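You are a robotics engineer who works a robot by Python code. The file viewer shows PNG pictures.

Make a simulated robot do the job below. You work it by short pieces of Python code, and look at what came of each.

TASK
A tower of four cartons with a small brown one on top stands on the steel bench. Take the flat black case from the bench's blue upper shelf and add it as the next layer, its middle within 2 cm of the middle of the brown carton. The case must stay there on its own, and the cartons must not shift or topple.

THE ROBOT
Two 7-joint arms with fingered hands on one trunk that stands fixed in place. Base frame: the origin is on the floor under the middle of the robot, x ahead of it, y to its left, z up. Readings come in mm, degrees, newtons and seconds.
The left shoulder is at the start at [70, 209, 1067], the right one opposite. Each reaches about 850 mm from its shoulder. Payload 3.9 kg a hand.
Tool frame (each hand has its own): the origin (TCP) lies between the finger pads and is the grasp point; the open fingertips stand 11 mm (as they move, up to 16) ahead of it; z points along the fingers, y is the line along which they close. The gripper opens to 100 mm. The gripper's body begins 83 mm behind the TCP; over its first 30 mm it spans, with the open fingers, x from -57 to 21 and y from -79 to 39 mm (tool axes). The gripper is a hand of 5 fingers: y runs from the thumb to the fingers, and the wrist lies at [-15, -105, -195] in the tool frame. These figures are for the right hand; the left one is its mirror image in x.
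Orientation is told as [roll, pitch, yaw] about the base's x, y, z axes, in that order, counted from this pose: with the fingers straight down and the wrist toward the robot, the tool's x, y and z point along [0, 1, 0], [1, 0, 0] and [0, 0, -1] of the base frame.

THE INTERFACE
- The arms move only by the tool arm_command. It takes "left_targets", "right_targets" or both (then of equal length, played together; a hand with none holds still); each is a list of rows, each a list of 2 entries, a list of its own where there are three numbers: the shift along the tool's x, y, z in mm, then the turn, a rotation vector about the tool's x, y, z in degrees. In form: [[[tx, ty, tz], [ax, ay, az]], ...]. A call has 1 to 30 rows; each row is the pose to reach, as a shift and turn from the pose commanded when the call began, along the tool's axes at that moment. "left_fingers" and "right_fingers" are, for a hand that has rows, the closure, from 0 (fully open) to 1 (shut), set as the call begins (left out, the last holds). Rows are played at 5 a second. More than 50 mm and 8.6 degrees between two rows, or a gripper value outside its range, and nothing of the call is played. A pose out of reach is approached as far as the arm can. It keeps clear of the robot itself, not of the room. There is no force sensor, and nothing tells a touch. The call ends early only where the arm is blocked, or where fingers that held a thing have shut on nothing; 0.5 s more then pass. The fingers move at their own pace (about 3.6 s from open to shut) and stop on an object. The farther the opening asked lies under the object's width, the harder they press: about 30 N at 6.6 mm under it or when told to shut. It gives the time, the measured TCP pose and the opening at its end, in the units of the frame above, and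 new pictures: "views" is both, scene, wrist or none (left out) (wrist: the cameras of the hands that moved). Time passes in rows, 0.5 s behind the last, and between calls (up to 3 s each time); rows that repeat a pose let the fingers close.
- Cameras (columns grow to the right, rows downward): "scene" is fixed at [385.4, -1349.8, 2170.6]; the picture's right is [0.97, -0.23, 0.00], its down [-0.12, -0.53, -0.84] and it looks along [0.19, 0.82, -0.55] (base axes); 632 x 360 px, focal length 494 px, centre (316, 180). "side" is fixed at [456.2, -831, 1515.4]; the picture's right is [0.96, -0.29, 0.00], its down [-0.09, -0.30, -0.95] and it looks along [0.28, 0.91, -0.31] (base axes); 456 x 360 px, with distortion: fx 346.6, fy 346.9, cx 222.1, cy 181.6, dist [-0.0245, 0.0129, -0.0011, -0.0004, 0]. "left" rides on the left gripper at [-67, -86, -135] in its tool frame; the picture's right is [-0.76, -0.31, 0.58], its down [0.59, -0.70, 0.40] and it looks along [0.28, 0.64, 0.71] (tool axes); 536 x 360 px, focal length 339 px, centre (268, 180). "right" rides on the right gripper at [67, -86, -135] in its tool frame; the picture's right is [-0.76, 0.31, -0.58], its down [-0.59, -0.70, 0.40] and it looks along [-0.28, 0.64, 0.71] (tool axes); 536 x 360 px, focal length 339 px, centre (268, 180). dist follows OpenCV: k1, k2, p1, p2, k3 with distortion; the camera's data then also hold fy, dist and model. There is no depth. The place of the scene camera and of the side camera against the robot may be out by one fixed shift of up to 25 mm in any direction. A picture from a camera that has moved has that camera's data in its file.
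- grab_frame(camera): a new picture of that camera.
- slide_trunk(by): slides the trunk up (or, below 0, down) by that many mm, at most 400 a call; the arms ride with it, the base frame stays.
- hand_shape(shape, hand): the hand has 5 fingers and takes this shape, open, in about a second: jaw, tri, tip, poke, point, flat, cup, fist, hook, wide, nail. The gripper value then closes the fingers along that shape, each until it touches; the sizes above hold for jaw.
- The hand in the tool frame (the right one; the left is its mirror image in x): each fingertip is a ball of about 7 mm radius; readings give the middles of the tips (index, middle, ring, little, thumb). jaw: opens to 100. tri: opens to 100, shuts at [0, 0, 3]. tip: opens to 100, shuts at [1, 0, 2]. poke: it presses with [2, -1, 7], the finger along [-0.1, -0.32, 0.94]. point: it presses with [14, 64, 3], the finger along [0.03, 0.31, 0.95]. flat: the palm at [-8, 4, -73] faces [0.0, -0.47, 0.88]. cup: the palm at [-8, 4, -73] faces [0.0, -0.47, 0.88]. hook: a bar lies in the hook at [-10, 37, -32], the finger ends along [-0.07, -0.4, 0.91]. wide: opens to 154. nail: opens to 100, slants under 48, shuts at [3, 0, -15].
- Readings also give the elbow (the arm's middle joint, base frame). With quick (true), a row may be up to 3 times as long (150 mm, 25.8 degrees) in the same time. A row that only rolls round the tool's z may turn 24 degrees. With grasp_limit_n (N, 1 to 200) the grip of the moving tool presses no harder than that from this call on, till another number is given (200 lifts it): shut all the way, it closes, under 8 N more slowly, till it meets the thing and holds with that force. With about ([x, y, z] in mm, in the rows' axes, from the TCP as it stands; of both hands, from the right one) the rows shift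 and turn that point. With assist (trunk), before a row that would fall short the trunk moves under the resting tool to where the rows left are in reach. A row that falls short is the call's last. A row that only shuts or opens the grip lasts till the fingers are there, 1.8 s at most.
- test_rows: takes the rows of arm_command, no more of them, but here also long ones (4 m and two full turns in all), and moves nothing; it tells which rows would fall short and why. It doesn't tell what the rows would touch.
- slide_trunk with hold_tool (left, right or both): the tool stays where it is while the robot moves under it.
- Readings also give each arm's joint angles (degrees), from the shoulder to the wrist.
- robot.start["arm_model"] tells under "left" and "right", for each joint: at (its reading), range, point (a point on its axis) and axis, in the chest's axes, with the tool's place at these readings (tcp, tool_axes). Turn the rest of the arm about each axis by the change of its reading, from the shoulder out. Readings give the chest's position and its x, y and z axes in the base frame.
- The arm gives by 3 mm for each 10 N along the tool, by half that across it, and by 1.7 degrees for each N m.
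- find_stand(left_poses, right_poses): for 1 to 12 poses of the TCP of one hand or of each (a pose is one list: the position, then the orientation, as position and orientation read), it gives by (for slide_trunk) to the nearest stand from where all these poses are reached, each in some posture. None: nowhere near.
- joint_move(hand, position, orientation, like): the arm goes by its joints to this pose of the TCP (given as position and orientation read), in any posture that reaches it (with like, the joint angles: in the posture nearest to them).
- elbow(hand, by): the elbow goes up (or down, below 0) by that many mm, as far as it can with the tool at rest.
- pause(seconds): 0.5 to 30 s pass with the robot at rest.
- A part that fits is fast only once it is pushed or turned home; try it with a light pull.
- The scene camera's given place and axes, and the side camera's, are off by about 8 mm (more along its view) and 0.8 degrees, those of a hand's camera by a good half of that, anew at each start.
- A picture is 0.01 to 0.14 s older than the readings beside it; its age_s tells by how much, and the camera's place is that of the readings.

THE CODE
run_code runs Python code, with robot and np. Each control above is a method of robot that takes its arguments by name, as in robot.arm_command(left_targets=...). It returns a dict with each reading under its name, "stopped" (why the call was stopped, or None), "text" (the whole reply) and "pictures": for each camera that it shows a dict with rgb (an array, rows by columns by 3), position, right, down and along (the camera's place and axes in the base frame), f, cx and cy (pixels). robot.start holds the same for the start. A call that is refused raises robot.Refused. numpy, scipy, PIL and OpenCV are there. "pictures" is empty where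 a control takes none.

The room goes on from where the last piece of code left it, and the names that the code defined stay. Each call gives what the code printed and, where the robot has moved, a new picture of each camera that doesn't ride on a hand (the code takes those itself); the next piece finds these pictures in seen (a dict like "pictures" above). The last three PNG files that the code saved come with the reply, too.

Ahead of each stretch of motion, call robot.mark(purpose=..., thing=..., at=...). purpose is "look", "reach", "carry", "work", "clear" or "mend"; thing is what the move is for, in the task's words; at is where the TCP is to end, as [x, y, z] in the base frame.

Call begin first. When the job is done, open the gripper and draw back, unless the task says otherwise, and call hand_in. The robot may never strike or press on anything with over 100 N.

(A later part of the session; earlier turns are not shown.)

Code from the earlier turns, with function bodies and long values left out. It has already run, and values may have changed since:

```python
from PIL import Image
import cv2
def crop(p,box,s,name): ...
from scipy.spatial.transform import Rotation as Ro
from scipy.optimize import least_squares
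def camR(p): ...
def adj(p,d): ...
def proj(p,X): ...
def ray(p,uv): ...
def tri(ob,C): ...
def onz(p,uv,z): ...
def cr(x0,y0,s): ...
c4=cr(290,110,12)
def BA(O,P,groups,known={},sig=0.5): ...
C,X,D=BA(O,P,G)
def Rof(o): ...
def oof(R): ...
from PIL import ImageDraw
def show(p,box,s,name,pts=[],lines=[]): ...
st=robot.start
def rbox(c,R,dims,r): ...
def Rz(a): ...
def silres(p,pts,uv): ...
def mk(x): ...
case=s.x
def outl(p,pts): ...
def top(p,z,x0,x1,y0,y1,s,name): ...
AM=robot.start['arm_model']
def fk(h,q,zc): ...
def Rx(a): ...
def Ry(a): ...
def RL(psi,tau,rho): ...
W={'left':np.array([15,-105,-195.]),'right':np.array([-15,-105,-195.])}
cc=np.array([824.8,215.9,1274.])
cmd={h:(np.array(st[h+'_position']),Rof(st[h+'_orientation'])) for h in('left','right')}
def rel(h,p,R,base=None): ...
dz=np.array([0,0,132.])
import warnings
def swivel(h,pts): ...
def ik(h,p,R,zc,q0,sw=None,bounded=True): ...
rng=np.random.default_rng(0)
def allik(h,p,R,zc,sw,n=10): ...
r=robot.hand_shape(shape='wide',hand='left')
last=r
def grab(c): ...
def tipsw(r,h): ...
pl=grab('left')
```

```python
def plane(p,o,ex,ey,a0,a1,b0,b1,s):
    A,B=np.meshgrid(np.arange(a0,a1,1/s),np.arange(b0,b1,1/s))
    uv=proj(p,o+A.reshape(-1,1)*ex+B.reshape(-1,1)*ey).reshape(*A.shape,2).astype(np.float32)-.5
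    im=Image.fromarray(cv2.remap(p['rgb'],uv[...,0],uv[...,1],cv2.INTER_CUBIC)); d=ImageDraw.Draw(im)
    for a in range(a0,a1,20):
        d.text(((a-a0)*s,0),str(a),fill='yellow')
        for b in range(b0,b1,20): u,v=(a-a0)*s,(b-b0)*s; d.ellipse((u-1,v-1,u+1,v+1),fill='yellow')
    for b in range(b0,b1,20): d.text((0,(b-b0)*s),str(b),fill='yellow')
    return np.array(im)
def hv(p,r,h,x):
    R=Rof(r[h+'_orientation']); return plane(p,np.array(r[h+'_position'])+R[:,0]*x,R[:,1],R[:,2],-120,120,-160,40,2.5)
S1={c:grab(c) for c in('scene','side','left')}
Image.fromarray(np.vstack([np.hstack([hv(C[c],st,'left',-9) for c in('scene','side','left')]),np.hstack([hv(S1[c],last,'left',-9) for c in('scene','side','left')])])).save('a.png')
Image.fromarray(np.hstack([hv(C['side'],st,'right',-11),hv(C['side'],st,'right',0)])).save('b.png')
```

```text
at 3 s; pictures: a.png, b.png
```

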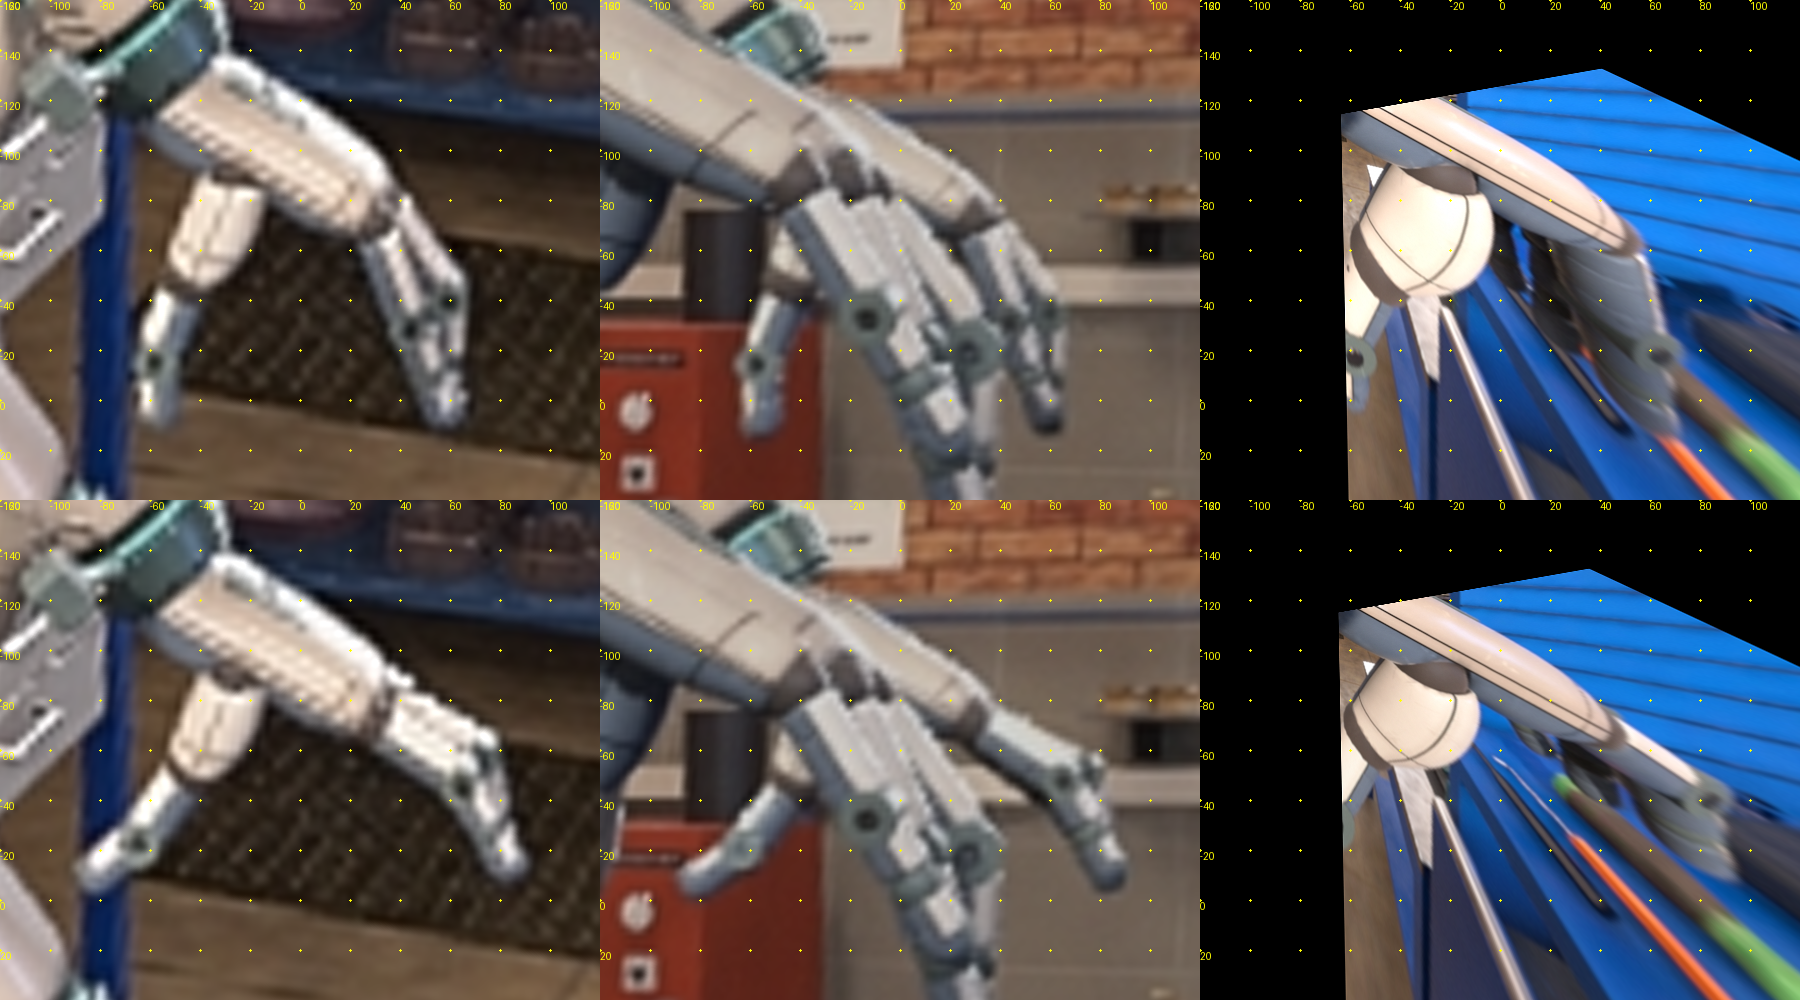

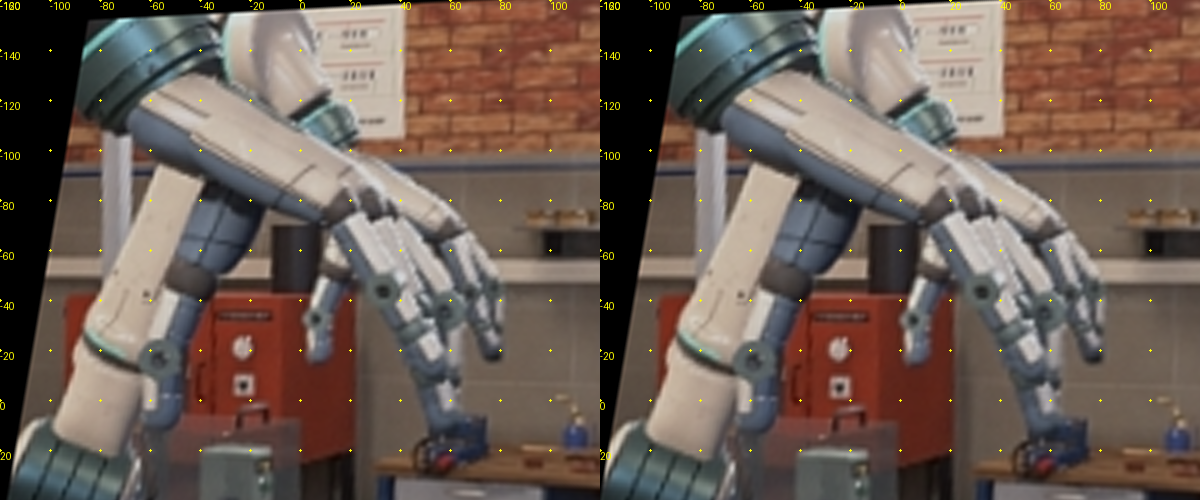

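```python
FJ={'index':([[-12,30,-74],[-9,44,-32],[-5.9,55.2,0]],[[-12,30,-74],[-9,65,-49],[-5.4,82.6,-20]],[11,9.5,8]),
'middle':([[9,34,-79],[10,58,-36],[10.6,57,4.6]],[[9,34,-79],[10,74,-53],[11,83.3,-15.3]],[11,9.5,8]),
'ring':([[28,28,-80],[28,54,-37],[27.9,58.4,-.5]],[[28,28,-80],[28,70,-52],[27.8,81.8,-17.7]],[11,9.5,8]),
'thumb':([[-6,-28,-85],[-4,-43,-52],[-1,-57,-15],[-.4,-57.9,3.2]],[[-6,-28,-85],[-4,-44,-54],[-1,-65,-22],[-.4,-84.6,-12.8]],[17,13,9.5,8])}
def fing(n,op):
    a,b,rr=FJ[n]; t=(op-100)/52.6; J=np.array(a,float)*(1-t)+np.array(b)*t
    J[-1,2]+=10*t*(1-t) if t>0 else 0
    s=np.linspace(0,len(J)-1,8*(len(J)-1)+1); k=np.arange(len(J))
    return np.c_[[np.interp(s,k,J[:,i]) for i in range(3)]].T,np.interp(s,k,rr)
def sdf(Xw,c,R,dims,r):
    q=np.abs((Xw-c)@R)-(np.array(dims)/2-r); return np.linalg.norm(np.maximum(q,0),axis=1)+np.minimum(q.max(1),0)-r
cC=np.array([case[0],case[1],1251+case[5]/2]); cR=Rz(case[2]); dims=case[3:6]
SH=np.array([71,208.7,1197.])
def ev(psi,tau,rho,s=0,r=14,th=13.5,vb=True):
    R=RL(psi,tau,rho); p=cC+cR[:,1]*s
    p[2]=1251+th-(R@fing('thumb',122)[0][-1])[2]
    out=f'{psi} {tau} {rho} s{s} z{p[2]:.0f} d={np.linalg.norm(p+R@W["left"]-SH):.0f}'
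    for n in FJ:
        for op in np.arange(152,95,-1.):
            J,rr=fing(n,op); Xw=p+J@R.T; d=sdf(Xw,cC,cR,dims,r)-rr
            if op==152: d0=d.min()
            if d.min()<0: break
        i=d.argmin(); g=np.array([sdf(Xw[i:i+1]+.01*cR[:,k],cC,cR,dims,r)[0]-sdf(Xw[i:i+1],cC,cR,dims,r)[0] for k in range(3)])*100
        out+=f' | {n} cl{d0:.0f} op{op:.0f} k{len(J)-1-i} at{np.round((Xw[i]-cC)@cR-g*rr[i]).astype(int).tolist()} el{np.degrees(np.arcsin(np.clip(g[2],-1,1))):.0f}' if d.min()<0 else f' | {n} none'
    print(out); return p,R
for r_ in(14,3):
  for a in [(-11.5,14,50),(-11.5,12,58),(-16,12,52),(-21,10,50),(-21,8,56),(-21,12,45),(-26,10,45),(-26,7,53),(-30,7,50),(-30,10,40),(-35,9,42),(-30,13,32),(-40,8,45)]: ev(*a,r=r_)
  print()
  for a in [(-11.5,11,55),(-16,9,55),(-21,9,50),(-21,12,43),(-26,10,45)]: ev(*a,s=-40,r=r_)
  print()
```

```text
-11.5 14 50 s0 z1281 d=632 | index cl15 op119 k3 at[52, -18, 20] el56 | middle cl26 op104 k0 at[52, 10, 20] el58 | ring none | thumb cl-10 op152 k13 at[-47, -34, 11] el40
-11.5 12 58 s0 z1279 d=635 | index cl5 op131 k7 at[50, -37, 21] el65 | middle cl23 op109 k0 at[53, 8, 19] el49 | ring none | thumb cl-15 op152 k15 at[-44, -44, 8] el57
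-16 12 52 s0 z1279 d=626 | index cl10 op129 k4 at[52, -29, 20] el55 | middle cl23 op110 k0 at[54, 4, 19] el46 | ring none | thumb cl-10 op152 k14 at[-47, -34, 12] el43
-21 10 50 s0 z1276 d=622 | index cl6 op138 k5 at[51, -39, 21] el60 | middle cl19 op114 k0 at[56, -2, 16] el34 | ring none | thumb cl-8 op152 k14 at[-49, -28, 13] el40
-21 8 56 s0 z1274 d=621 | index cl-2 op152 k9 at[46, -57, 20] el80 | middle cl16 op118 k1 at[56, -9, 16] el34 | ring none | thumb cl-11 op152 k16 at[-46, -39, 11] el50
-21 12 45 s0 z1278 d=622 | index cl12 op128 k3 at[52, -29, 20] el56 | middle cl22 op111 k0 at[55, -1, 18] el43 | ring none | thumb cl-5 op152 k13 at[-52, -22, 14] el37
-26 10 45 s0 z1276 d=620 | index cl7 op138 k4 at[51, -40, 21] el62 | middle cl18 op116 k0 at[56, -8, 16] el33 | ring none | thumb cl-4 op152 k13 at[-52, -17, 14] el34
-26 7 53 s0 z1273 d=617 | index cl-3 op152 k7 at[48, -56, 19] el69 | middle cl13 op122 k2 at[55, -19, 17] el38 | ring none | thumb cl-8 op152 k15 at[-49, -28, 12] el39
-30 7 50 s0 z1273 d=615 | index cl-3 op152 k5 at[50, -54, 18] el60 | middle cl12 op124 k2 at[55, -23, 18] el40 | ring cl22 op96 k0 at[52, 1, 20] el55 | thumb cl-6 op152 k14 at[-51, -19, 13] el33
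-30 10 40 s0 z1276 d=623 | index cl7 op138 k3 at[51, -41, 21] el61 | middle cl18 op117 k0 at[56, -12, 16] el32 | ring none | thumb cl-3 op152 k11 at[-55, -3, 13] el21
-35 9 42 s0 z1275 d=619 | index cl2 op147 k3 at[51, -50, 21] el63 | middle cl14 op122 k0 at[56, -20, 16] el31 | ring none | thumb cl-3 op152 k11 at[-55, 2, 12] el19
-30 13 32 s0 z1279 d=629 | index cl15 op125 k1 at[52, -31, 20] el56 | middle cl22 op111 k0 at[54, -9, 18] el43 | ring none | thumb cl-2 op152 k10 at[-56, 4, 13] el19
-40 8 45 s0 z1274 d=613 | index cl-3 op152 k3 at[48, -58, 19] el70 | middle cl10 op129 k1 at[55, -32, 18] el43 | ring cl21 op96 k0 at[52, -8, 20] el56 | thumb cl-4 op152 k11 at[-54, 6, 11] el16

-11.5 11 55 s-40 z1277 d=638 | index cl9 op132 k6 at[52, -73, 20] el57 | middle cl22 op112 k0 at[54, -32, 18] el42 | ring none | thumb cl-13 op152 k13 at[-45, -74, 9] el31
-16 9 55 s-40 z1275 d=631 | index cl6 op141 k6 at[53, -78, 19] el49 | middle cl19 op116 k0 at[56, -38, 16] el31 | ring none | thumb cl-12 op152 k14 at[-46, -74, 10] el37
-21 9 50 s-40 z1275 d=623 | index cl7 op140 k4 at[54, -76, 19] el46 | middle cl18 op116 k0 at[56, -43, 15] el29 | ring none | thumb cl-8 op152 k14 at[-49, -68, 12] el40
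-21 12 43 s-40 z1278 d=621 | index cl13 op127 k3 at[52, -69, 20] el58 | middle cl22 op111 k0 at[55, -41, 18] el42 | ring none | thumb cl-5 op152 k12 at[-53, -58, 13] el29
-26 10 45 s-40 z1276 d=617 | index cl9 op137 k3 at[53, -76, 19] el51 | middle cl18 op116 k0 at[56, -48, 16] el33 | ring none | thumb cl-4 op152 k13 at[-52, -57, 14] el34

-11.5 14 50 s0 z1281 d=632 | index cl13 op127 k2 at[57, -16, 22] el51 | middle cl22 op113 k0 at[57, 8, 22] el66 | ring none | thumb cl-14 op152 k13 at[-45, -34, 19] el0
-11.5 12 58 s0 z1279 d=635 | index cl4 op140 k6 at[56, -36, 22] el68 | middle cl18 op118 k0 at[57, 6, 22] el47 | ring none | thumb cl-18 op152 k14 at[-41, -41, 16] el0
-16 12 52 s0 z1279 d=626 | index cl7 op137 k4 at[57, -31, 22] el64 | middle cl18 op118 k0 at[57, 2, 21] el43 | ring none | thumb cl-14 op152 k14 at[-44, -34, 19] el5
-21 10 50 s0 z1276 d=622 | index cl2 op146 k4 at[57, -40, 22] el58 | middle cl15 op122 k1 at[57, -9, 21] el38 | ring none | thumb cl-12 op152 k14 at[-47, -28, 17] el15
-21 8 56 s0 z1274 d=621 | index cl-5 op152 k6 at[55, -49, 18] el62 | middle cl11 op127 k2 at[58, -16, 21] el34 | ring cl20 op96 k0 at[55, 7, 23] el90 | thumb cl-15 op152 k16 at[-54, -39, 8] el90
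-21 12 45 s0 z1278 d=622 | index cl8 op136 k2 at[57, -29, 22] el50 | middle cl18 op119 k0 at[57, -3, 21] el38 | ring none | thumb cl-9 op152 k14 at[-51, -25, 15] el47
-26 10 45 s0 z1276 d=620 | index cl3 op146 k3 at[57, -41, 22] el61 | middle cl14 op124 k1 at[58, -14, 21] el40 | ring none | thumb cl-9 op152 k14 at[-51, -20, 16] el36
-26 7 53 s0 z1273 d=617 | index cl-7 op152 k5 at[54, -51, 16] el62 | middle cl9 op132 k2 at[58, -23, 21] el30 | ring cl18 op107 k0 at[57, 0, 22] el64 | thumb cl-13 op152 k16 at[-51, -32, 11] el59
-30 7 50 s0 z1273 d=615 | index cl-7 op152 k4 at[54, -52, 16] el65 | middle cl8 op134 k2 at[58, -27, 21] el36 | ring cl18 op109 k0 at[57, -3, 22] el57 | thumb cl-10 op152 k15 at[-49, -23, 16] el29
-30 10 40 s0 z1276 d=623 | index cl3 op146 k2 at[57, -42, 22] el59 | middle cl13 op126 k1 at[58, -18, 22] el42 | ring cl22 op99 k0 at[56, 3, 22] el77 | thumb cl-7 op152 k13 at[-52, -10, 18] el25
-35 9 42 s0 z1275 d=619 | index cl-1 op152 k2 at[56, -51, 21] el68 | middle cl10 op132 k1 at[58, -27, 22] el41 | ring cl20 op104 k0 at[57, -4, 22] el67 | thumb cl-7 op152 k13 at[-52, -5, 19] el16
-30 13 32 s0 z1279 d=629 | index cl11 op133 k0 at[57, -32, 22] el48 | middle cl18 op120 k0 at[57, -12, 21] el42 | ring none | thumb cl-5 op152 k12 at[-54, -2, 19] el24
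-40 8 45 s0 z1274 d=613 | index cl-7 op152 k1 at[53, -55, 17] el51 | middle cl5 op140 k1 at[57, -37, 22] el46 | ring cl17 op108 k0 at[57, -12, 22] el64 | thumb cl-7 op152 k14 at[-52, -5, 18] el23

-11.5 11 55 s-40 z1277 d=638 | index cl4 op141 k6 at[57, -75, 22] el65 | middle cl17 op121 k0 at[58, -35, 21] el34 | ring none | thumb cl-17 op152 k14 at[-53, -79, 5] el90
-16 9 55 s-40 z1275 d=631 | index cl-1 op152 k7 at[56, -85, 22] el66 | middle cl14 op123 k1 at[58, -45, 21] el26 | ring none | thumb cl-16 op152 k15 at[-53, -79, 7] el90
-21 9 50 s-40 z1275 d=623 | index cl0 op151 k5 at[57, -84, 22] el64 | middle cl14 op124 k1 at[58, -50, 21] el27 | ring none | thumb cl-12 op152 k14 at[-46, -68, 18] el11
-21 12 43 s-40 z1278 d=621 | index cl9 op135 k2 at[57, -68, 22] el53 | middle cl18 op120 k0 at[58, -43, 21] el36 | ring none | thumb cl-9 op152 k13 at[-50, -61, 18] el22
-26 10 45 s-40 z1276 d=617 | index cl3 op146 k3 at[57, -81, 22] el61 | middle cl14 op124 k1 at[58, -54, 21] el40 | ring none | thumb cl-9 op152 k14 at[-51, -60, 16] el36
at 3 s; pictures: none, as the robot has not moved
```

```python
FJ['little']=([[46,22,-82],[45,38,-48],[43.2,53.6,-20.2]],[[46,22,-82],[46,54,-63],[47.1,74,-39.4]],[11,9.5,8])
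FJ['palm']=([[-10,-55,-118],[-12,30,-76],[46,22,-84],[42,-50,-118]],)*2+([14,12,12,15],)
en=np.array([np.sin(np.radians(21.2)),np.cos(np.radians(21.2)),0]); e0=np.array([560.3,224.3,1251])
def dseg(Xw,a,b):
    a=np.array(a,float);b=np.array(b,float); t=np.clip((Xw-a)@(b-a)/((b-a)@(b-a)+1e-9),0,1); return np.linalg.norm(Xw-a-t[:,None]*(b-a),axis=1)
t2=onz(C['scene'],c4(443,172),1277); print('t2',t2)
OB={'sdh':((694,250,1265),(720,365,1265),15),'sds':((672,137,1259),(691.5,236,1265),3),'t1':((773,339,1258),(770,375,1256),7),'t2':(t2,t2+en*20,9),'t3':((906,315,1277),(913,333,1277),9),'or':((637,229,1257),(660,310,1257),6),'bsd':((880,117,1256),(912,190,1256),6)}
def handpts(p,R,op):
    a=[fing(n,op) for n in FJ]; J=np.vstack([x[0] for x in a]+[[[-67,-86,-135],[15,-105,-195],[15,-70,-145]]]); rr=np.concatenate([x[1] for x in a]+[[22,55,42]]); return p+J@R.T,rr
def clear(p,R,op=152.6):
    Xw,rr=handpts(p,R,op); e=(Xw-e0)@en; o={k:(dseg(Xw,a,b)-r-rr).min() for k,(a,b,r) in OB.items()}
    o['panel']=(232-e-rr).min(); o['shelf']=(np.hypot(np.maximum(Xw[:,2]-1251,0),np.maximum(-e,0))-rr).min(); return o
def ev2(psi,tau,rho,e,h,r=14,mv=np.array([-4,-56,0])):
    R=RL(psi,tau,rho); tip=fing('middle',152.6)[0][-1]
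    for g in np.arange(40,-10,-.5):
        t=cC+cR@[e,dims[1]/2+g,0]; t[2]=1251+h; p=t-R@tip
        ds={}
        for n in FJ:
            J,rr=fing(n,152.6); ds[n]=sdf(p+J@R.T,cC,cR,dims,r)-rr
        n=min(ds,key=lambda n:ds[n].min())
        if ds[n].min()<0: break
    J,rr=fing(n,152.6); Xw=p+J@R.T; i=ds[n].argmin()
    gr=np.array([sdf(Xw[i:i+1]+.01*cR[:,k],cC,cR,dims,r)[0]-sdf(Xw[i:i+1],cC,cR,dims,r)[0] for k in range(3)])*100
    p0=p+cR[:,1]*8
    cl=[clear(q,R) for q in(p0,p+mv/2,p+mv)]; cl={k:round(min(c[k] for c in cl)) for k in cl[0]}
    print((psi,tau,rho,e,h),f'g{g} d={np.linalg.norm(p0+R@W["left"]-SH):.0f}/{np.linalg.norm(p+mv+R@W["left"]-SH):.0f}',n,'k',len(J)-1-i,np.round((Xw[i]-cC)@cR-gr*rr[i]),f'el{np.degrees(np.arcsin(np.clip(gr[2],-1,1))):.0f}',{k:round(v.min()) for k,v in ds.items()},{k:v for k,v in cl.items() if v<20})
    return p,R
for r_ in(14,3):
  for a in [(45,4,-30,0,32),(40,4,-30,10,32),(40,2,-35,10,30),(38,2,-40,15,30),(35,0,-40,15,30),(40,0,-45,10,30),(45,0,-45,5,30),(42,2,-40,8,30),(35,0,-50,20,31),(30,0,-45,20,31),(50,0,-50,0,31)]: ev2(*a,r=r_)
  print()
```

```text
t2 [ 830.1  341.3 1277. ]
(45, 4, -30, 0, 32) g11.5 d=613/607 index k 0 [ 9. 85. 17.] el36 {'index': 0, 'middle': 4, 'ring': 10, 'thumb': 8, 'little': 16, 'palm': 28} {'t2': -7, 'shelf': 16}
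(40, 4, -30, 10, 32) g12.0 d=618/611 index k 0 [18. 85. 17.] el36 {'index': 0, 'middle': 4, 'ring': 13, 'thumb': 9, 'little': 19, 'palm': 25} {'t2': -4, 'panel': 16, 'shelf': 16}
(40, 2, -35, 10, 30) g12.0 d=614/605 index k 0 [18. 85. 16.] el33 {'index': 0, 'middle': 4, 'ring': 12, 'thumb': 10, 'little': 18, 'palm': 22} {'t2': -6, 'panel': 16, 'shelf': 14}
(38, 2, -40, 15, 30) g11.0 d=609/598 index k 0 [21. 85. 17.] el35 {'index': 0, 'middle': 3, 'ring': 11, 'thumb': 11, 'little': 16, 'palm': 19} {'t2': -12, 'panel': 14, 'shelf': 13}
(35, 0, -40, 15, 30) g11.0 d=616/604 index k 0 [21. 85. 17.] el35 {'index': 0, 'middle': 3, 'ring': 12, 'thumb': 17, 'little': 20, 'palm': 22} {'t2': -13, 'panel': 12, 'shelf': 13}
(40, 0, -45, 10, 30) g9.0 d=601/590 index k 0 [16. 85. 17.] el38 {'index': 0, 'middle': 1, 'ring': 8, 'thumb': 13, 'little': 14, 'palm': 20} {'t2': -7, 'panel': 19, 'shelf': 12}
(45, 0, -45, 5, 30) g8.5 d=596/587 index k 0 [12. 85. 17.] el38 {'index': 0, 'middle': 1, 'ring': 7, 'thumb': 8, 'little': 11, 'palm': 20} {'t1': 19, 't2': -5, 'shelf': 12}
(42, 2, -40, 8, 30) g10.5 d=603/594 index k 0 [15. 85. 17.] el35 {'index': 0, 'middle': 2, 'ring': 10, 'thumb': 9, 'little': 14, 'palm': 21} {'t2': -6, 'panel': 19, 'shelf': 13}
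(35, 0, -50, 20, 31) g7.5 d=603/590 middle k 0 [20. 87.  8.] el0 {'index': 0, 'middle': 0, 'ring': 7, 'thumb': 15, 'little': 14, 'palm': 16} {'t2': -13, 'panel': 16, 'shelf': 11}
(30, 0, -45, 20, 31) g9.0 d=616/601 index k 0 [25. 84. 18.] el42 {'index': 0, 'middle': 1, 'ring': 10, 'thumb': 23, 'little': 22, 'palm': 22} {'t2': -16, 'panel': 10, 'shelf': 13}
(50, 0, -50, 0, 31) g8.0 d=583/575 middle k 0 [-0. 88.  8.] el0 {'index': 2, 'middle': 0, 'ring': 3, 'thumb': 4, 'little': 8, 'palm': 21} {'sdh': 19, 't1': 12, 't2': -3, 'shelf': 11}

(45, 4, -30, 0, 32) g16.0 d=614/608 index k 1 [ 6. 87. 21.] el27 {'index': 0, 'middle': 8, 'ring': 11, 'thumb': 7, 'little': 14, 'palm': 24} {'t2': -11, 'panel': 17, 'shelf': 16}
(40, 4, -30, 10, 32) g16.5 d=620/612 index k 1 [16. 87. 21.] el27 {'index': 0, 'middle': 8, 'ring': 14, 'thumb': 8, 'little': 15, 'palm': 21} {'t2': -4, 'panel': 11, 'shelf': 16}
(40, 2, -35, 10, 30) g15.5 d=615/606 index k 1 [15. 87. 21.] el21 {'index': 0, 'middle': 8, 'ring': 12, 'thumb': 9, 'little': 14, 'palm': 18} {'t2': -6, 'panel': 12, 'shelf': 14}
(38, 2, -40, 15, 30) g14.5 d=610/599 index k 0 [21. 87. 20.] el9 {'index': 0, 'middle': 6, 'ring': 11, 'thumb': 9, 'little': 13, 'palm': 14} {'t2': -12, 'panel': 11, 'shelf': 13}
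(35, 0, -40, 15, 30) g14.5 d=617/605 index k 0 [21. 87. 20.] el10 {'index': 0, 'middle': 6, 'ring': 15, 'thumb': 15, 'little': 17, 'palm': 17} {'t2': -13, 'panel': 9, 'shelf': 13}
(40, 0, -45, 10, 30) g13.0 d=602/590 index k 0 [16. 87. 20.] el14 {'index': 0, 'middle': 5, 'ring': 8, 'thumb': 12, 'little': 12, 'palm': 14} {'t2': -9, 'panel': 15, 'shelf': 12}
(45, 0, -45, 5, 30) g12.5 d=597/588 index k 0 [12. 87. 20.] el14 {'index': 0, 'middle': 4, 'ring': 4, 'thumb': 6, 'little': 9, 'palm': 16} {'t1': 19, 't2': -9, 'shelf': 12}
(42, 2, -40, 8, 30) g14.5 d=604/595 index k 0 [15. 88. 20.] el9 {'index': 0, 'middle': 6, 'ring': 8, 'thumb': 9, 'little': 11, 'palm': 16} {'t2': -9, 'panel': 15, 'shelf': 13}
(35, 0, -50, 20, 31) g12.0 d=605/591 index k 0 [25. 87. 21.] el23 {'index': 0, 'middle': 4, 'ring': 10, 'thumb': 12, 'little': 14, 'palm': 11} {'t2': -12, 'panel': 11, 'shelf': 11}
(30, 0, -45, 20, 31) g14.0 d=618/603 index k 0 [25. 88. 21.] el19 {'index': 0, 'middle': 6, 'ring': 15, 'thumb': 20, 'little': 22, 'palm': 18} {'t2': -16, 'panel': 5, 'shelf': 13}
(50, 0, -50, 0, 31) g12.5 d=584/576 ring k 12 [-56.  87.  21.] el39 {'index': 1, 'middle': 4, 'ring': 0, 'thumb': 1, 'little': 8, 'palm': 17} {'sdh': 19, 't1': 12, 't2': -7, 'shelf': 11}
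at 3 s; pictures: none, as the robot has not moved
```

```python
o=C['scene']['position']; 
ln=lambda uv:[onz(C['scene'],uv,z) for z in(1251,1300)]
show(C['left'],(165,55,235,135),12,'a.png',[t2],[ln(c4(443,172)),ln(c4(690,178))])
crop(S1['scene'],(305,112,360,142),20,'b.png')
crop(S1['left'],(160,40,260,170),8,'c.png')
```

```text
at 3 s; pictures: a.png, b.png, c.png
```

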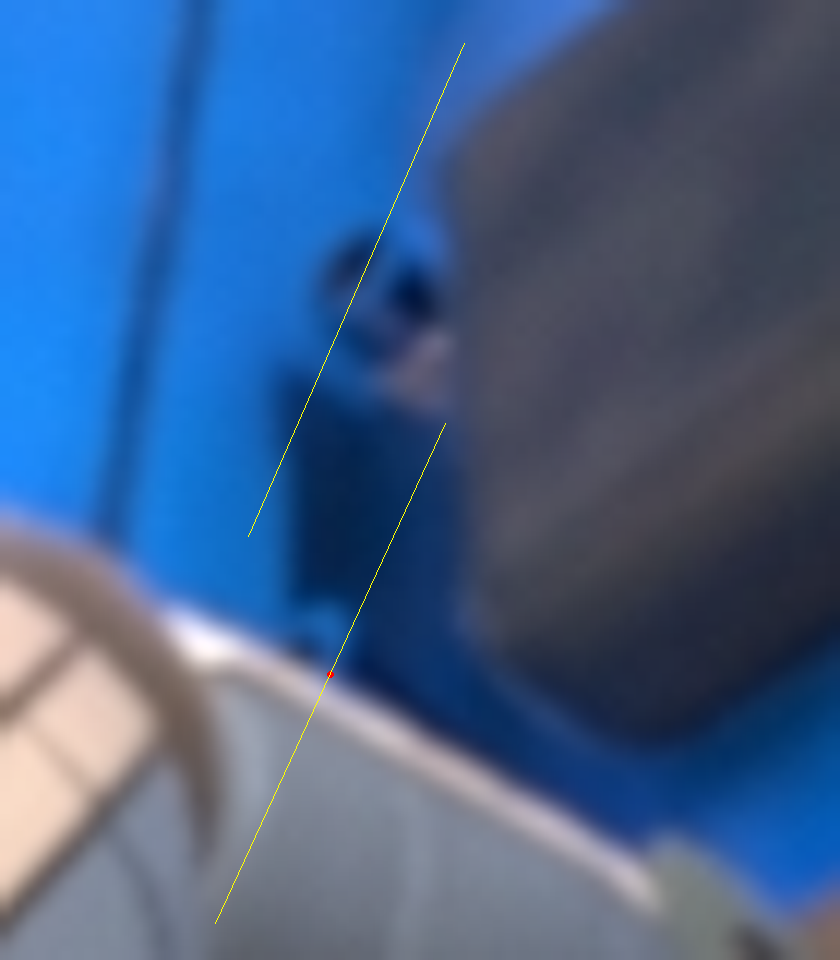

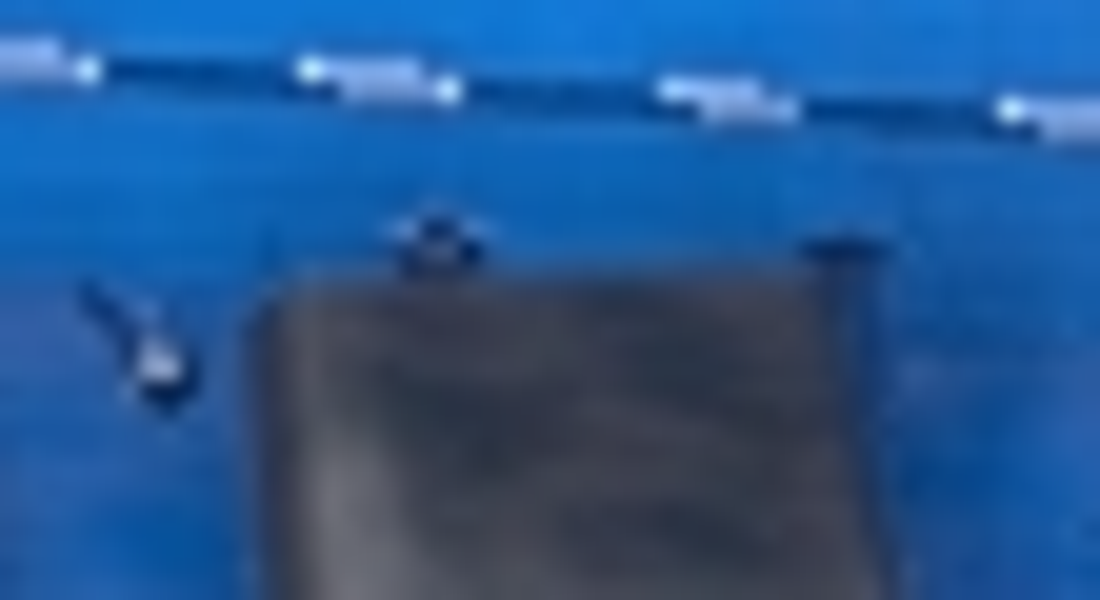

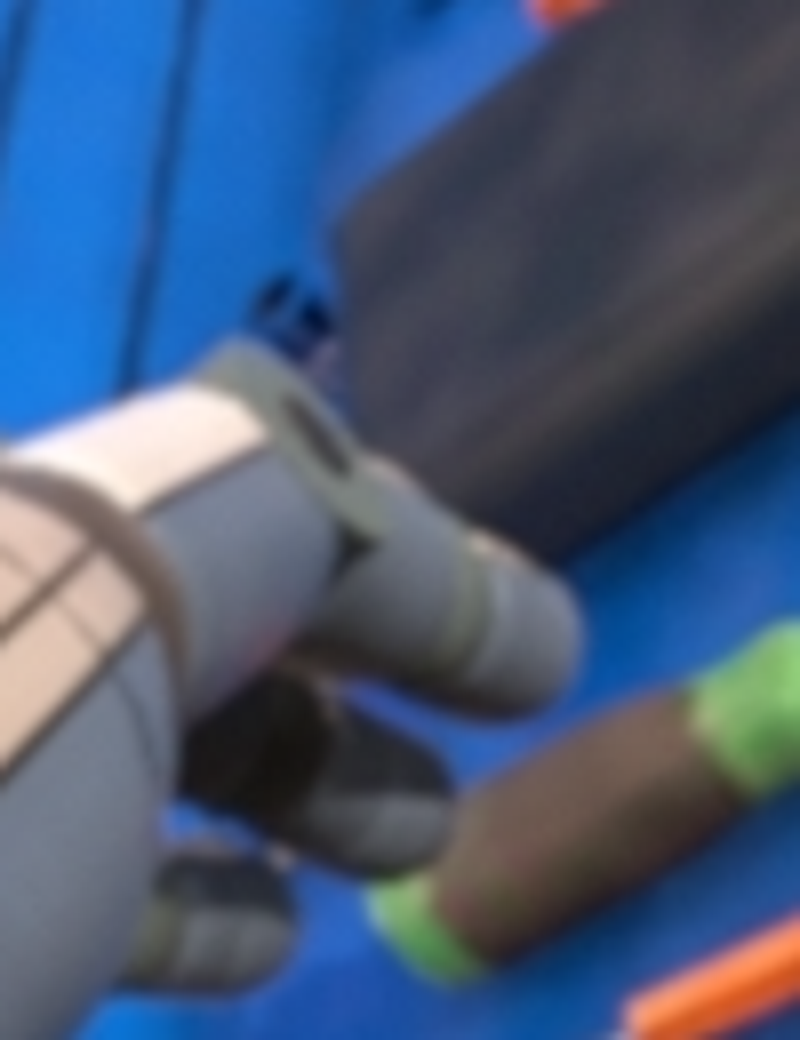

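```python
OB['t2']=((830,341,1251),(830,341,1271),10); OB['t3']=((906,315,1251),(906,315,1271),10)
HP={n:fing(n,152.6) for n in FJ}; HJ=np.vstack([HP[n][0] for n in FJ]); Hr=np.concatenate([HP[n][1] for n in FJ]); Hn=np.concatenate([[n]*len(HP[n][1]) for n in FJ])
def ev3(psi,tau,rho,e,h,r=12,mv=np.array([-4,-56,0])):
    R=RL(psi,tau,rho); tip=HP['middle'][0][-1]; t=cC+cR@[e,dims[1]/2,0]; t[2]=1251+h; pb=t-R@tip; JW=HJ@R.T
    lo,hi=-10,40
    for _ in range(8):
        g=(lo+hi)/2; d=sdf(pb+cR[:,1]*g+JW,cC,cR,dims,r)-Hr
        if d.min()<0: lo=g
        else: hi=g
    p=pb+cR[:,1]*g; i=d.argmin(); c=(p+JW[i]-cC)@cR
    p0=p+cR[:,1]*7; dd=np.linalg.norm(p0+R@W['left']-SH)
    if dd>614 or Hn[i] not in('index','middle','ring') or c[2]>23 or not -3<c[0]<22 or d[Hn=='thumb'].min()<6 or d[Hn=='palm'].min()<8: return None
    cl=[clear(q,R) for q in(p0,p+mv)]; cl={k:min(c[k] for c in cl) for k in cl[0]}
    return min(cl.values()),dd,Hn[i],c,min(cl,key=cl.get),d[Hn=='thumb'].min()
res=[]
for k in range(14000):
    a=np.round(rng.uniform([-15,-8,-55,-15,28],[65,14,40,35,42]),0); o=ev3(*a)
    if o: res.append((o[0],a,o[1:]))
res.sort(key=lambda x:-x[0])
for x in res[:14]: print(round(x[0],1),x[1],x[2])
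print()
for x in [x for x in res if x[1][0]>30][:14]: print(round(x[0],1),x[1],x[2])
```

```text
4.3 [ 55.  -4. -44.  -2.  41.] (np.float64(612.328555122483), np.str_('middle'), array([-2. , 94.3, 18.3]), 't2', np.float64(8.630083283093864))
4.1 [ 36.  11. -28.  11.  41.] (np.float64(600.5494674022775), np.str_('middle'), array([11. , 94.3, 18.3]), 'shelf', np.float64(13.932258029103977))
3.7 [ 32.   5. -32.   8.  39.] (np.float64(609.2335800532476), np.str_('middle'), array([ 8. , 95.1, 16.3]), 't2', np.float64(27.308864558559875))
3.4 [ 44.  11. -34.   4.  40.] (np.float64(589.480352101954), np.str_('middle'), array([ 4. , 94.7, 17.3]), 't2', np.float64(6.816323696146277))
3.3 [ 40.  -6. -46.   2.  41.] (np.float64(612.6880680240715), np.str_('middle'), array([ 2. , 94.3, 18.3]), 't2', np.float64(32.41090655541605))
3.2 [ 38.  11. -32.  14.  41.] (np.float64(597.7962932525063), np.str_('middle'), array([14. , 94.3, 18.3]), 't2', np.float64(8.413648621666166))
1.5 [ 50.  -3. -47.   2.  37.] (np.float64(601.035852543313), np.str_('middle'), array([ 2. , 95.5, 14.3]), 't2', np.float64(9.604431694705426))
1.2 [ 40.   9. -39.   2.  39.] (np.float64(581.2223216980594), np.str_('middle'), array([ 2. , 95.1, 16.3]), 't2', np.float64(18.57055534609453))
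1.2 [ 46.   2. -36.   1.  38.] (np.float64(608.7729831856553), np.str_('middle'), array([ 1. , 95.1, 15.3]), 't2', np.float64(8.59961382102615))
0.8 [ 45.  -2. -50.   1.  38.] (np.float64(589.931085916028), np.str_('middle'), array([ 1. , 95.1, 15.3]), 't2', np.float64(18.097364238743502))
0.8 [ 26.   7. -38.   3.  42.] (np.float64(595.2031698141419), np.str_('middle'), array([ 3. , 94. , 19.3]), 'sdh', np.float64(42.850932980667395))
0.8 [ 30.  11. -37.  20.  42.] (np.float64(596.1797301894194), np.str_('middle'), array([20. , 94. , 19.3]), 't2', np.float64(18.053165657460887))
0.8 [ 29.  13. -36.  20.  42.] (np.float64(592.1967686776077), np.str_('middle'), array([20. , 94. , 19.3]), 'shelf', np.float64(18.67449735713229))
0.7 [ 47.  -3. -51.   2.  37.] (np.float64(591.2584263881429), np.str_('middle'), array([ 2. , 95.5, 14.3]), 't2', np.float64(14.972039178776754))

4.3 [ 55.  -4. -44.  -2.  41.] (np.float64(612.328555122483), np.str_('middle'), array([-2. , 94.3, 18.3]), 't2', np.float64(8.630083283093864))
4.1 [ 36.  11. -28.  11.  41.] (np.float64(600.5494674022775), np.str_('middle'), array([11. , 94.3, 18.3]), 'shelf', np.float64(13.932258029103977))
3.7 [ 32.   5. -32.   8.  39.] (np.float64(609.2335800532476), np.str_('middle'), array([ 8. , 95.1, 16.3]), 't2', np.float64(27.308864558559875))
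3.4 [ 44.  11. -34.   4.  40.] (np.float64(589.480352101954), np.str_('middle'), array([ 4. , 94.7, 17.3]), 't2', np.float64(6.816323696146277))
3.3 [ 40.  -6. -46.   2.  41.] (np.float64(612.6880680240715), np.str_('middle'), array([ 2. , 94.3, 18.3]), 't2', np.float64(32.41090655541605))
3.2 [ 38.  11. -32.  14.  41.] (np.float64(597.7962932525063), np.str_('middle'), array([14. , 94.3, 18.3]), 't2', np.float64(8.413648621666166))
1.5 [ 50.  -3. -47.   2.  37.] (np.float64(601.035852543313), np.str_('middle'), array([ 2. , 95.5, 14.3]), 't2', np.float64(9.604431694705426))
1.2 [ 40.   9. -39.   2.  39.] (np.float64(581.2223216980594), np.str_('middle'), array([ 2. , 95.1, 16.3]), 't2', np.float64(18.57055534609453))
1.2 [ 46.   2. -36.   1.  38.] (np.float64(608.7729831856553), np.str_('middle'), array([ 1. , 95.1, 15.3]), 't2', np.float64(8.59961382102615))
0.8 [ 45.  -2. -50.   1.  38.] (np.float64(589.931085916028), np.str_('middle'), array([ 1. , 95.1, 15.3]), 't2', np.float64(18.097364238743502))
0.7 [ 47.  -3. -51.   2.  37.] (np.float64(591.2584263881429), np.str_('middle'), array([ 2. , 95.5, 14.3]), 't2', np.float64(14.972039178776754))
0.4 [ 46.   0. -43.   8.  38.] (np.float64(605.4926946664051), np.str_('middle'), array([ 8. , 95.1, 15.3]), 't2', np.float64(6.559820765408631))
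0.3 [ 39.   4. -38.  13.  41.] (np.float64(607.2122561500995), np.str_('middle'), array([13. , 94.3, 18.3]), 't2', np.float64(11.22533974575181))
0.3 [ 42.  -1. -49.   3.  38.] (np.float64(591.2921605765704), np.str_('middle'), array([ 3. , 95.1, 15.3]), 't2', np.float64(20.381466129610864))
at 3 s; pictures: none, as the robot has not moved
```

```python
from scipy.optimize import differential_evolution
HJ2=np.vstack([HJ,[[-67,-86,-135],[15,-105,-195],[15,-70,-145]]]); Hr2=np.r_[Hr,22,55,42]
def clear2(p,R):
    Xw=p+HJ2@R.T; rr=Hr2; e=(Xw-e0)@en; o={k:(dseg(Xw,a,b)-r-rr).min() for k,(a,b,r) in OB.items()}
    o['panel']=(232-e-rr).min(); o['shelf']=(np.hypot(np.maximum(Xw[:,2]-1251,0),np.maximum(-e,0))-rr).min(); return o
def ev4(a,r=14,mv=np.array([-6,-56,0]),vb=False):
    psi,tau,rho,e,h=a
    R=RL(psi,tau,rho); tip=HP['middle'][0][-1]; t=cC+cR@[e,dims[1]/2,0]; t[2]=1251+h; pb=t-R@tip; JW=HJ@R.T
    lo,hi=-10,40
    for _ in range(9):
        g=(lo+hi)/2; d=sdf(pb+cR[:,1]*g+JW,cC,cR,dims,r)-Hr
        if d.min()<0: lo=g
        else: hi=g
    p=pb+cR[:,1]*g; i=d.argmin(); c=(p+JW[i]-cC)@cR
    p0=p+cR[:,1]*6; dd=np.linalg.norm(p0+R@W['left']-SH)
    cl=[clear2(q,R) for q in(p0,p+mv)]; cl={k:min(c[k] for c in cl) for k in cl[0]}; cl['thumb']=d[Hn=='thumb'].min(); cl['palm']=d[Hn=='palm'].min()
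    pen=max(0,dd-614)+3*max(0,c[2]-21)+max(0,3-c[0])+max(0,c[0]-25)
    if vb: print(np.round(a,1),f'd{dd:.0f}',Hn[i],c,{k:round(v,1) for k,v in cl.items() if v<20},{n:round(d[Hn==n].min(),1) for n in FJ}); return p,R
    return -min(cl.values())+2*pen
for b in [[(15,60),(-8,16),(-55,5),(-5,35),(30,48)],[(-30,20),(-12,14),(5,55),(-10,35),(30,65)]]:
    s=differential_evolution(ev4,b,maxiter=45,popsize=12,seed=1,polish=False); ev4(s.x,vb=True); ev4(s.x,r=3,vb=True)
```

```text
[ 28.2   8.5 -22.6  11.2  43.7] d614 middle [11.2 91.9 21. ] {'sdh': np.float64(13.1), 'sds': np.float64(15.2), 't2': np.float64(12.9), 'panel': np.float64(18.0), 'shelf': np.float64(12.9)} {'index': np.float64(1.6), 'middle': np.float64(-0.1), 'ring': np.float64(9.3), 'thumb': np.float64(27.6), 'little': np.float64(26.1), 'palm': np.float64(35.8)}
[ 28.2   8.5 -22.6  11.2  43.7] d615 middle [11.2 95.6 21. ] {'sdh': np.float64(10.6), 'sds': np.float64(15.2), 't2': np.float64(11.4), 'panel': np.float64(14.4), 'shelf': np.float64(12.9)} {'index': np.float64(0.7), 'middle': np.float64(-0.1), 'ring': np.float64(11.8), 'thumb': np.float64(24.9), 'little': np.float64(25.5), 'palm': np.float64(32.5)}
[-26.1  -2.3  48.5   7.6  56.7] d614 index [ 2.9 88.6 24.8] {'sdh': np.float64(18.9), 'panel': np.float64(18.8)} {'index': np.float64(-0.1), 'middle': np.float64(15.8), 'ring': np.float64(32.7), 'thumb': np.float64(63.5), 'little': np.float64(55.5), 'palm': np.float64(26.3)}
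[-26.1  -2.3  48.5   7.6  56.7] d616 index [-2.7 91.1 29.2] {'sdh': np.float64(18.9), 'panel': np.float64(11.7)} {'index': np.float64(-0.0), 'middle': np.float64(16.0), 'ring': np.float64(33.1), 'thumb': np.float64(59.0), 'little': np.float64(55.1), 'palm': np.float64(24.5)}
at 3 s; pictures: none, as the robot has not moved
```

```python
from scipy.interpolate import PchipInterpolator
pH,RH=ev4([29,8,-24,11,42],vb=True); print(pH)
def sync(r,hs=('left','right')):
    for h in hs: cmd[h]=(np.array(r[h+'_position']),Rof(r[h+'_orientation']))
sync(last)
def path(start,wps,v=35,w=6,nmin=3,n=None):
    Ps=np.array([start[0]]+[x[0] for x in wps],float); Rs=[start[1]]+[x[1] for x in wps]
    rv=np.array([Ro.from_matrix(R@Rs[0].T).as_rotvec() for R in Rs])
    c=np.r_[0,np.cumsum(np.maximum(np.maximum(np.linalg.norm(np.diff(Ps,axis=0),axis=1)/v,np.degrees(np.linalg.norm(np.diff(rv,axis=0),axis=1))/w),1e-3))]
    n=n or max(nmin,int(np.ceil(c[-1]*1.35))); t=(np.arange(n)+.5)/n
    vel=np.clip(np.minimum(t,1-t)/.25,0,1); s=np.cumsum(vel)/vel.sum()*c[-1]
    pp=PchipInterpolator(c,Ps)(s); rr=PchipInterpolator(c,rv)(s)
    return [(p,Ro.from_rotvec(r_).as_matrix()@Rs[0]) for p,r_ in zip(pp,rr)]
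def rows(h,ps): return [rel(h,p,R) for p,R in ps]
def go(views='none',**k):
    global last
    a={}
    for h in('left','right'):
        if h in k: ps=k.pop(h); a[h]=ps; k[h+'_targets']=rows(h,ps)
    last=robot.arm_command(**k)
    print('stopped',last['stopped'],'t',last['t'],'chest',last['chest position'])
    for h,ps in a.items():
        cmd[h]=ps[-1]
        print(h,last[h+'_position'],'err',np.array(last[h+'_position'])-ps[-1][0],np.degrees(Ro.from_matrix(Rof(last[h+'_orientation'])@ps[-1][1].T).as_rotvec()),'op',last[h+'_opening'],'q',last[h+'_joint angles'],'elbow',last[h+'_elbow'])
    extra=[l for l in last['text'].split('\n') if not l.startswith(('left_','right_','t:','chest','trunk'))]
    if extra: print(extra)
    return last
pre=pH+cR[:,1]*6+[-25,-8,45]
ps=path(cmd['left'],[(pre,RH)])
print(len(ps),robot.test_rows(left_targets=rows('left',ps+[(pH+cR[:,1]*6+[-3,0,12],RH),(pH+cR[:,1]*6,RH),(pH+[-6,-56,0],RH)]))['text'])
```

```text
[ 29   8 -24  11  42] d613 middle [11.  93.1 19.3] {'sdh': np.float64(14.3), 'sds': np.float64(16.4), 't2': np.float64(10.4), 'panel': np.float64(17.2), 'shelf': np.float64(13.0)} {'index': np.float64(0.8), 'middle': np.float64(0.1), 'ring': np.float64(9.7), 'thumb': np.float64(26.8), 'little': np.float64(25.8), 'palm': np.float64(34.2)}
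[ 791.   251.3 1272. ]
15 left hand would fall short: row 10, 11, 12, 13, 14, 15, 16, 17, 18 (row 10: joint 3, 7 at its end (1 is at the shoulder); short by 8.0 mm and 1.0 degrees; another posture of the arm reaches the last pose; with assist the robot looks for a place from which the rows are in reach)
left fingertips at the last pose, as now bent (base frame): [[852.0, 237.0, 1304.0], [848.0, 250.0, 1292.0], [840.0, 264.0, 1287.0], [818.0, 283.0, 1299.0], [707.0, 160.0, 1272.0]]
at 3 s; pictures: scene, side
```

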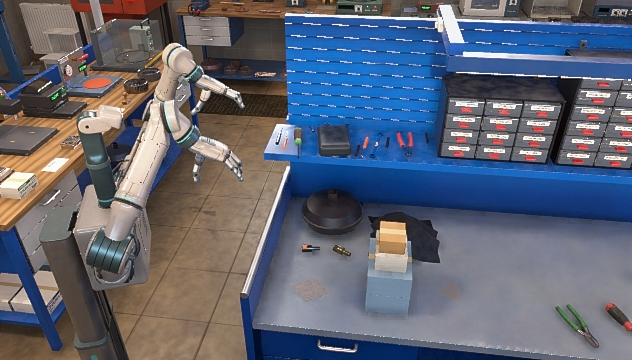

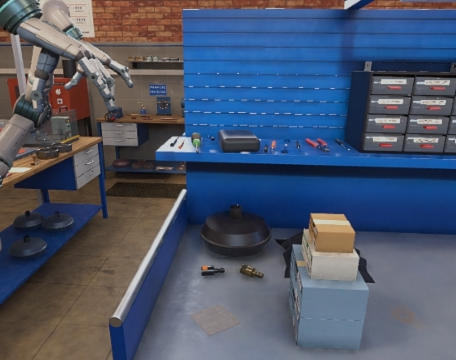

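```python
ZC=1196.5
for nm,p in [('pre',pre),('hook',pH+cR[:,1]*6),('end',pH+[-6,-56,0])]:
    for sw in (0,45,90,130):
        for q in sorted(allik('left',p,RH,ZC,sw,8),key=lambda q:q[5]): print(nm,sw,q)
p2,R2=ev4([-26,-2.3,48.5,10,55],vb=True)
ps2=path(cmd['left'],[(p2+cR[:,1]*6+[-25,0,45],R2)])
print(len(ps2),robot.test_rows(left_targets=rows('left',ps2+[(p2+cR[:,1]*6,R2),(p2+[-6,-56,0],R2)]))['text'])
```

```text
pre 0 [138.    4.2  -4.8  38.8  17.6 -57.   43.7]
pre 45 [133.4  19.2  38.5  38.8 -33.2 -63.6  61.5]
pre 45 [ 133.3   19.2   38.6   38.7  112.3   63.7 -153. ]
pre 90 [118.2  26.5  86.8  38.8 -73.1 -79.5  71.4]
pre 90 [ 118.2   26.5   86.8   38.7   61.7   79.5 -153.9]
pre 130 [ 103.6   22.   130.4   38.8 -104.4  -93.6   71.7]
pre 130 [ 103.7   22.   130.4   38.7   19.6   93.6 -164.4]
hook 0 [131.1   5.1  -4.6  34.9  17.2 -53.4  41.7]
hook 0 [ 131.1    5.1   -4.5   34.8  168.9   53.5 -166.5]
hook 45 [126.8  18.7  39.2  34.9 -34.4 -59.2  58.5]
hook 45 [ 126.8   18.7   39.2   34.8  113.8   59.3 -153.3]
hook 90 [113.2  25.1  87.1  34.9 -75.6 -73.4  67.3]
hook 90 [ 113.2   25.1   87.2   34.8   63.4   73.5 -153.7]
hook 130 [ 100.1   21.1  130.3   34.9 -107.8  -85.8   66.9]
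hook 130 [ 100.2   21.   130.3   34.8   22.3   85.8 -163. ]
end 0 [135.6   0.4  -0.5  42.8   9.2 -49.6  49.6]
end 0 [ 135.5    0.4   -0.5   42.7  163.1   49.7 -156.4]
end 45 [129.4  16.5  42.2  42.8 -42.8 -58.8  69.9]
end 45 [ 129.4   16.5   42.2   42.7  105.6   58.9 -141.7]
end 90 [112.6  23.6  89.7  42.8 -81.1 -76.7  78.5]
end 90 [ 112.6   23.6   89.7   42.7   55.7   76.7 -144.7]
end 130 [  97.2   18.1  132.3   42.8 -111.2  -91.2   76.9]
end 130 [  97.2   18.1  132.3   42.7   14.8   91.2 -157.2]
[-26.   -2.3  48.5  10.   55. ] d616 index [ 2.6 88.4 25.3] {'sdh': np.float64(16.8), 'panel': np.float64(16.3)} {'index': np.float64(-0.1), 'middle': np.float64(16.0), 'ring': np.float64(33.0), 'thumb': np.float64(60.5), 'little': np.float64(55.1), 'palm': np.float64(24.1)}
16 every row is in reach
left fingertips at the last pose, as now bent (base frame): [[841.0, 249.0, 1296.0], [849.0, 262.0, 1306.0], [853.0, 271.0, 1320.0], [845.0, 270.0, 1349.0], [695.0, 331.0, 1303.0]]
at 3 s; pictures: scene, side
```

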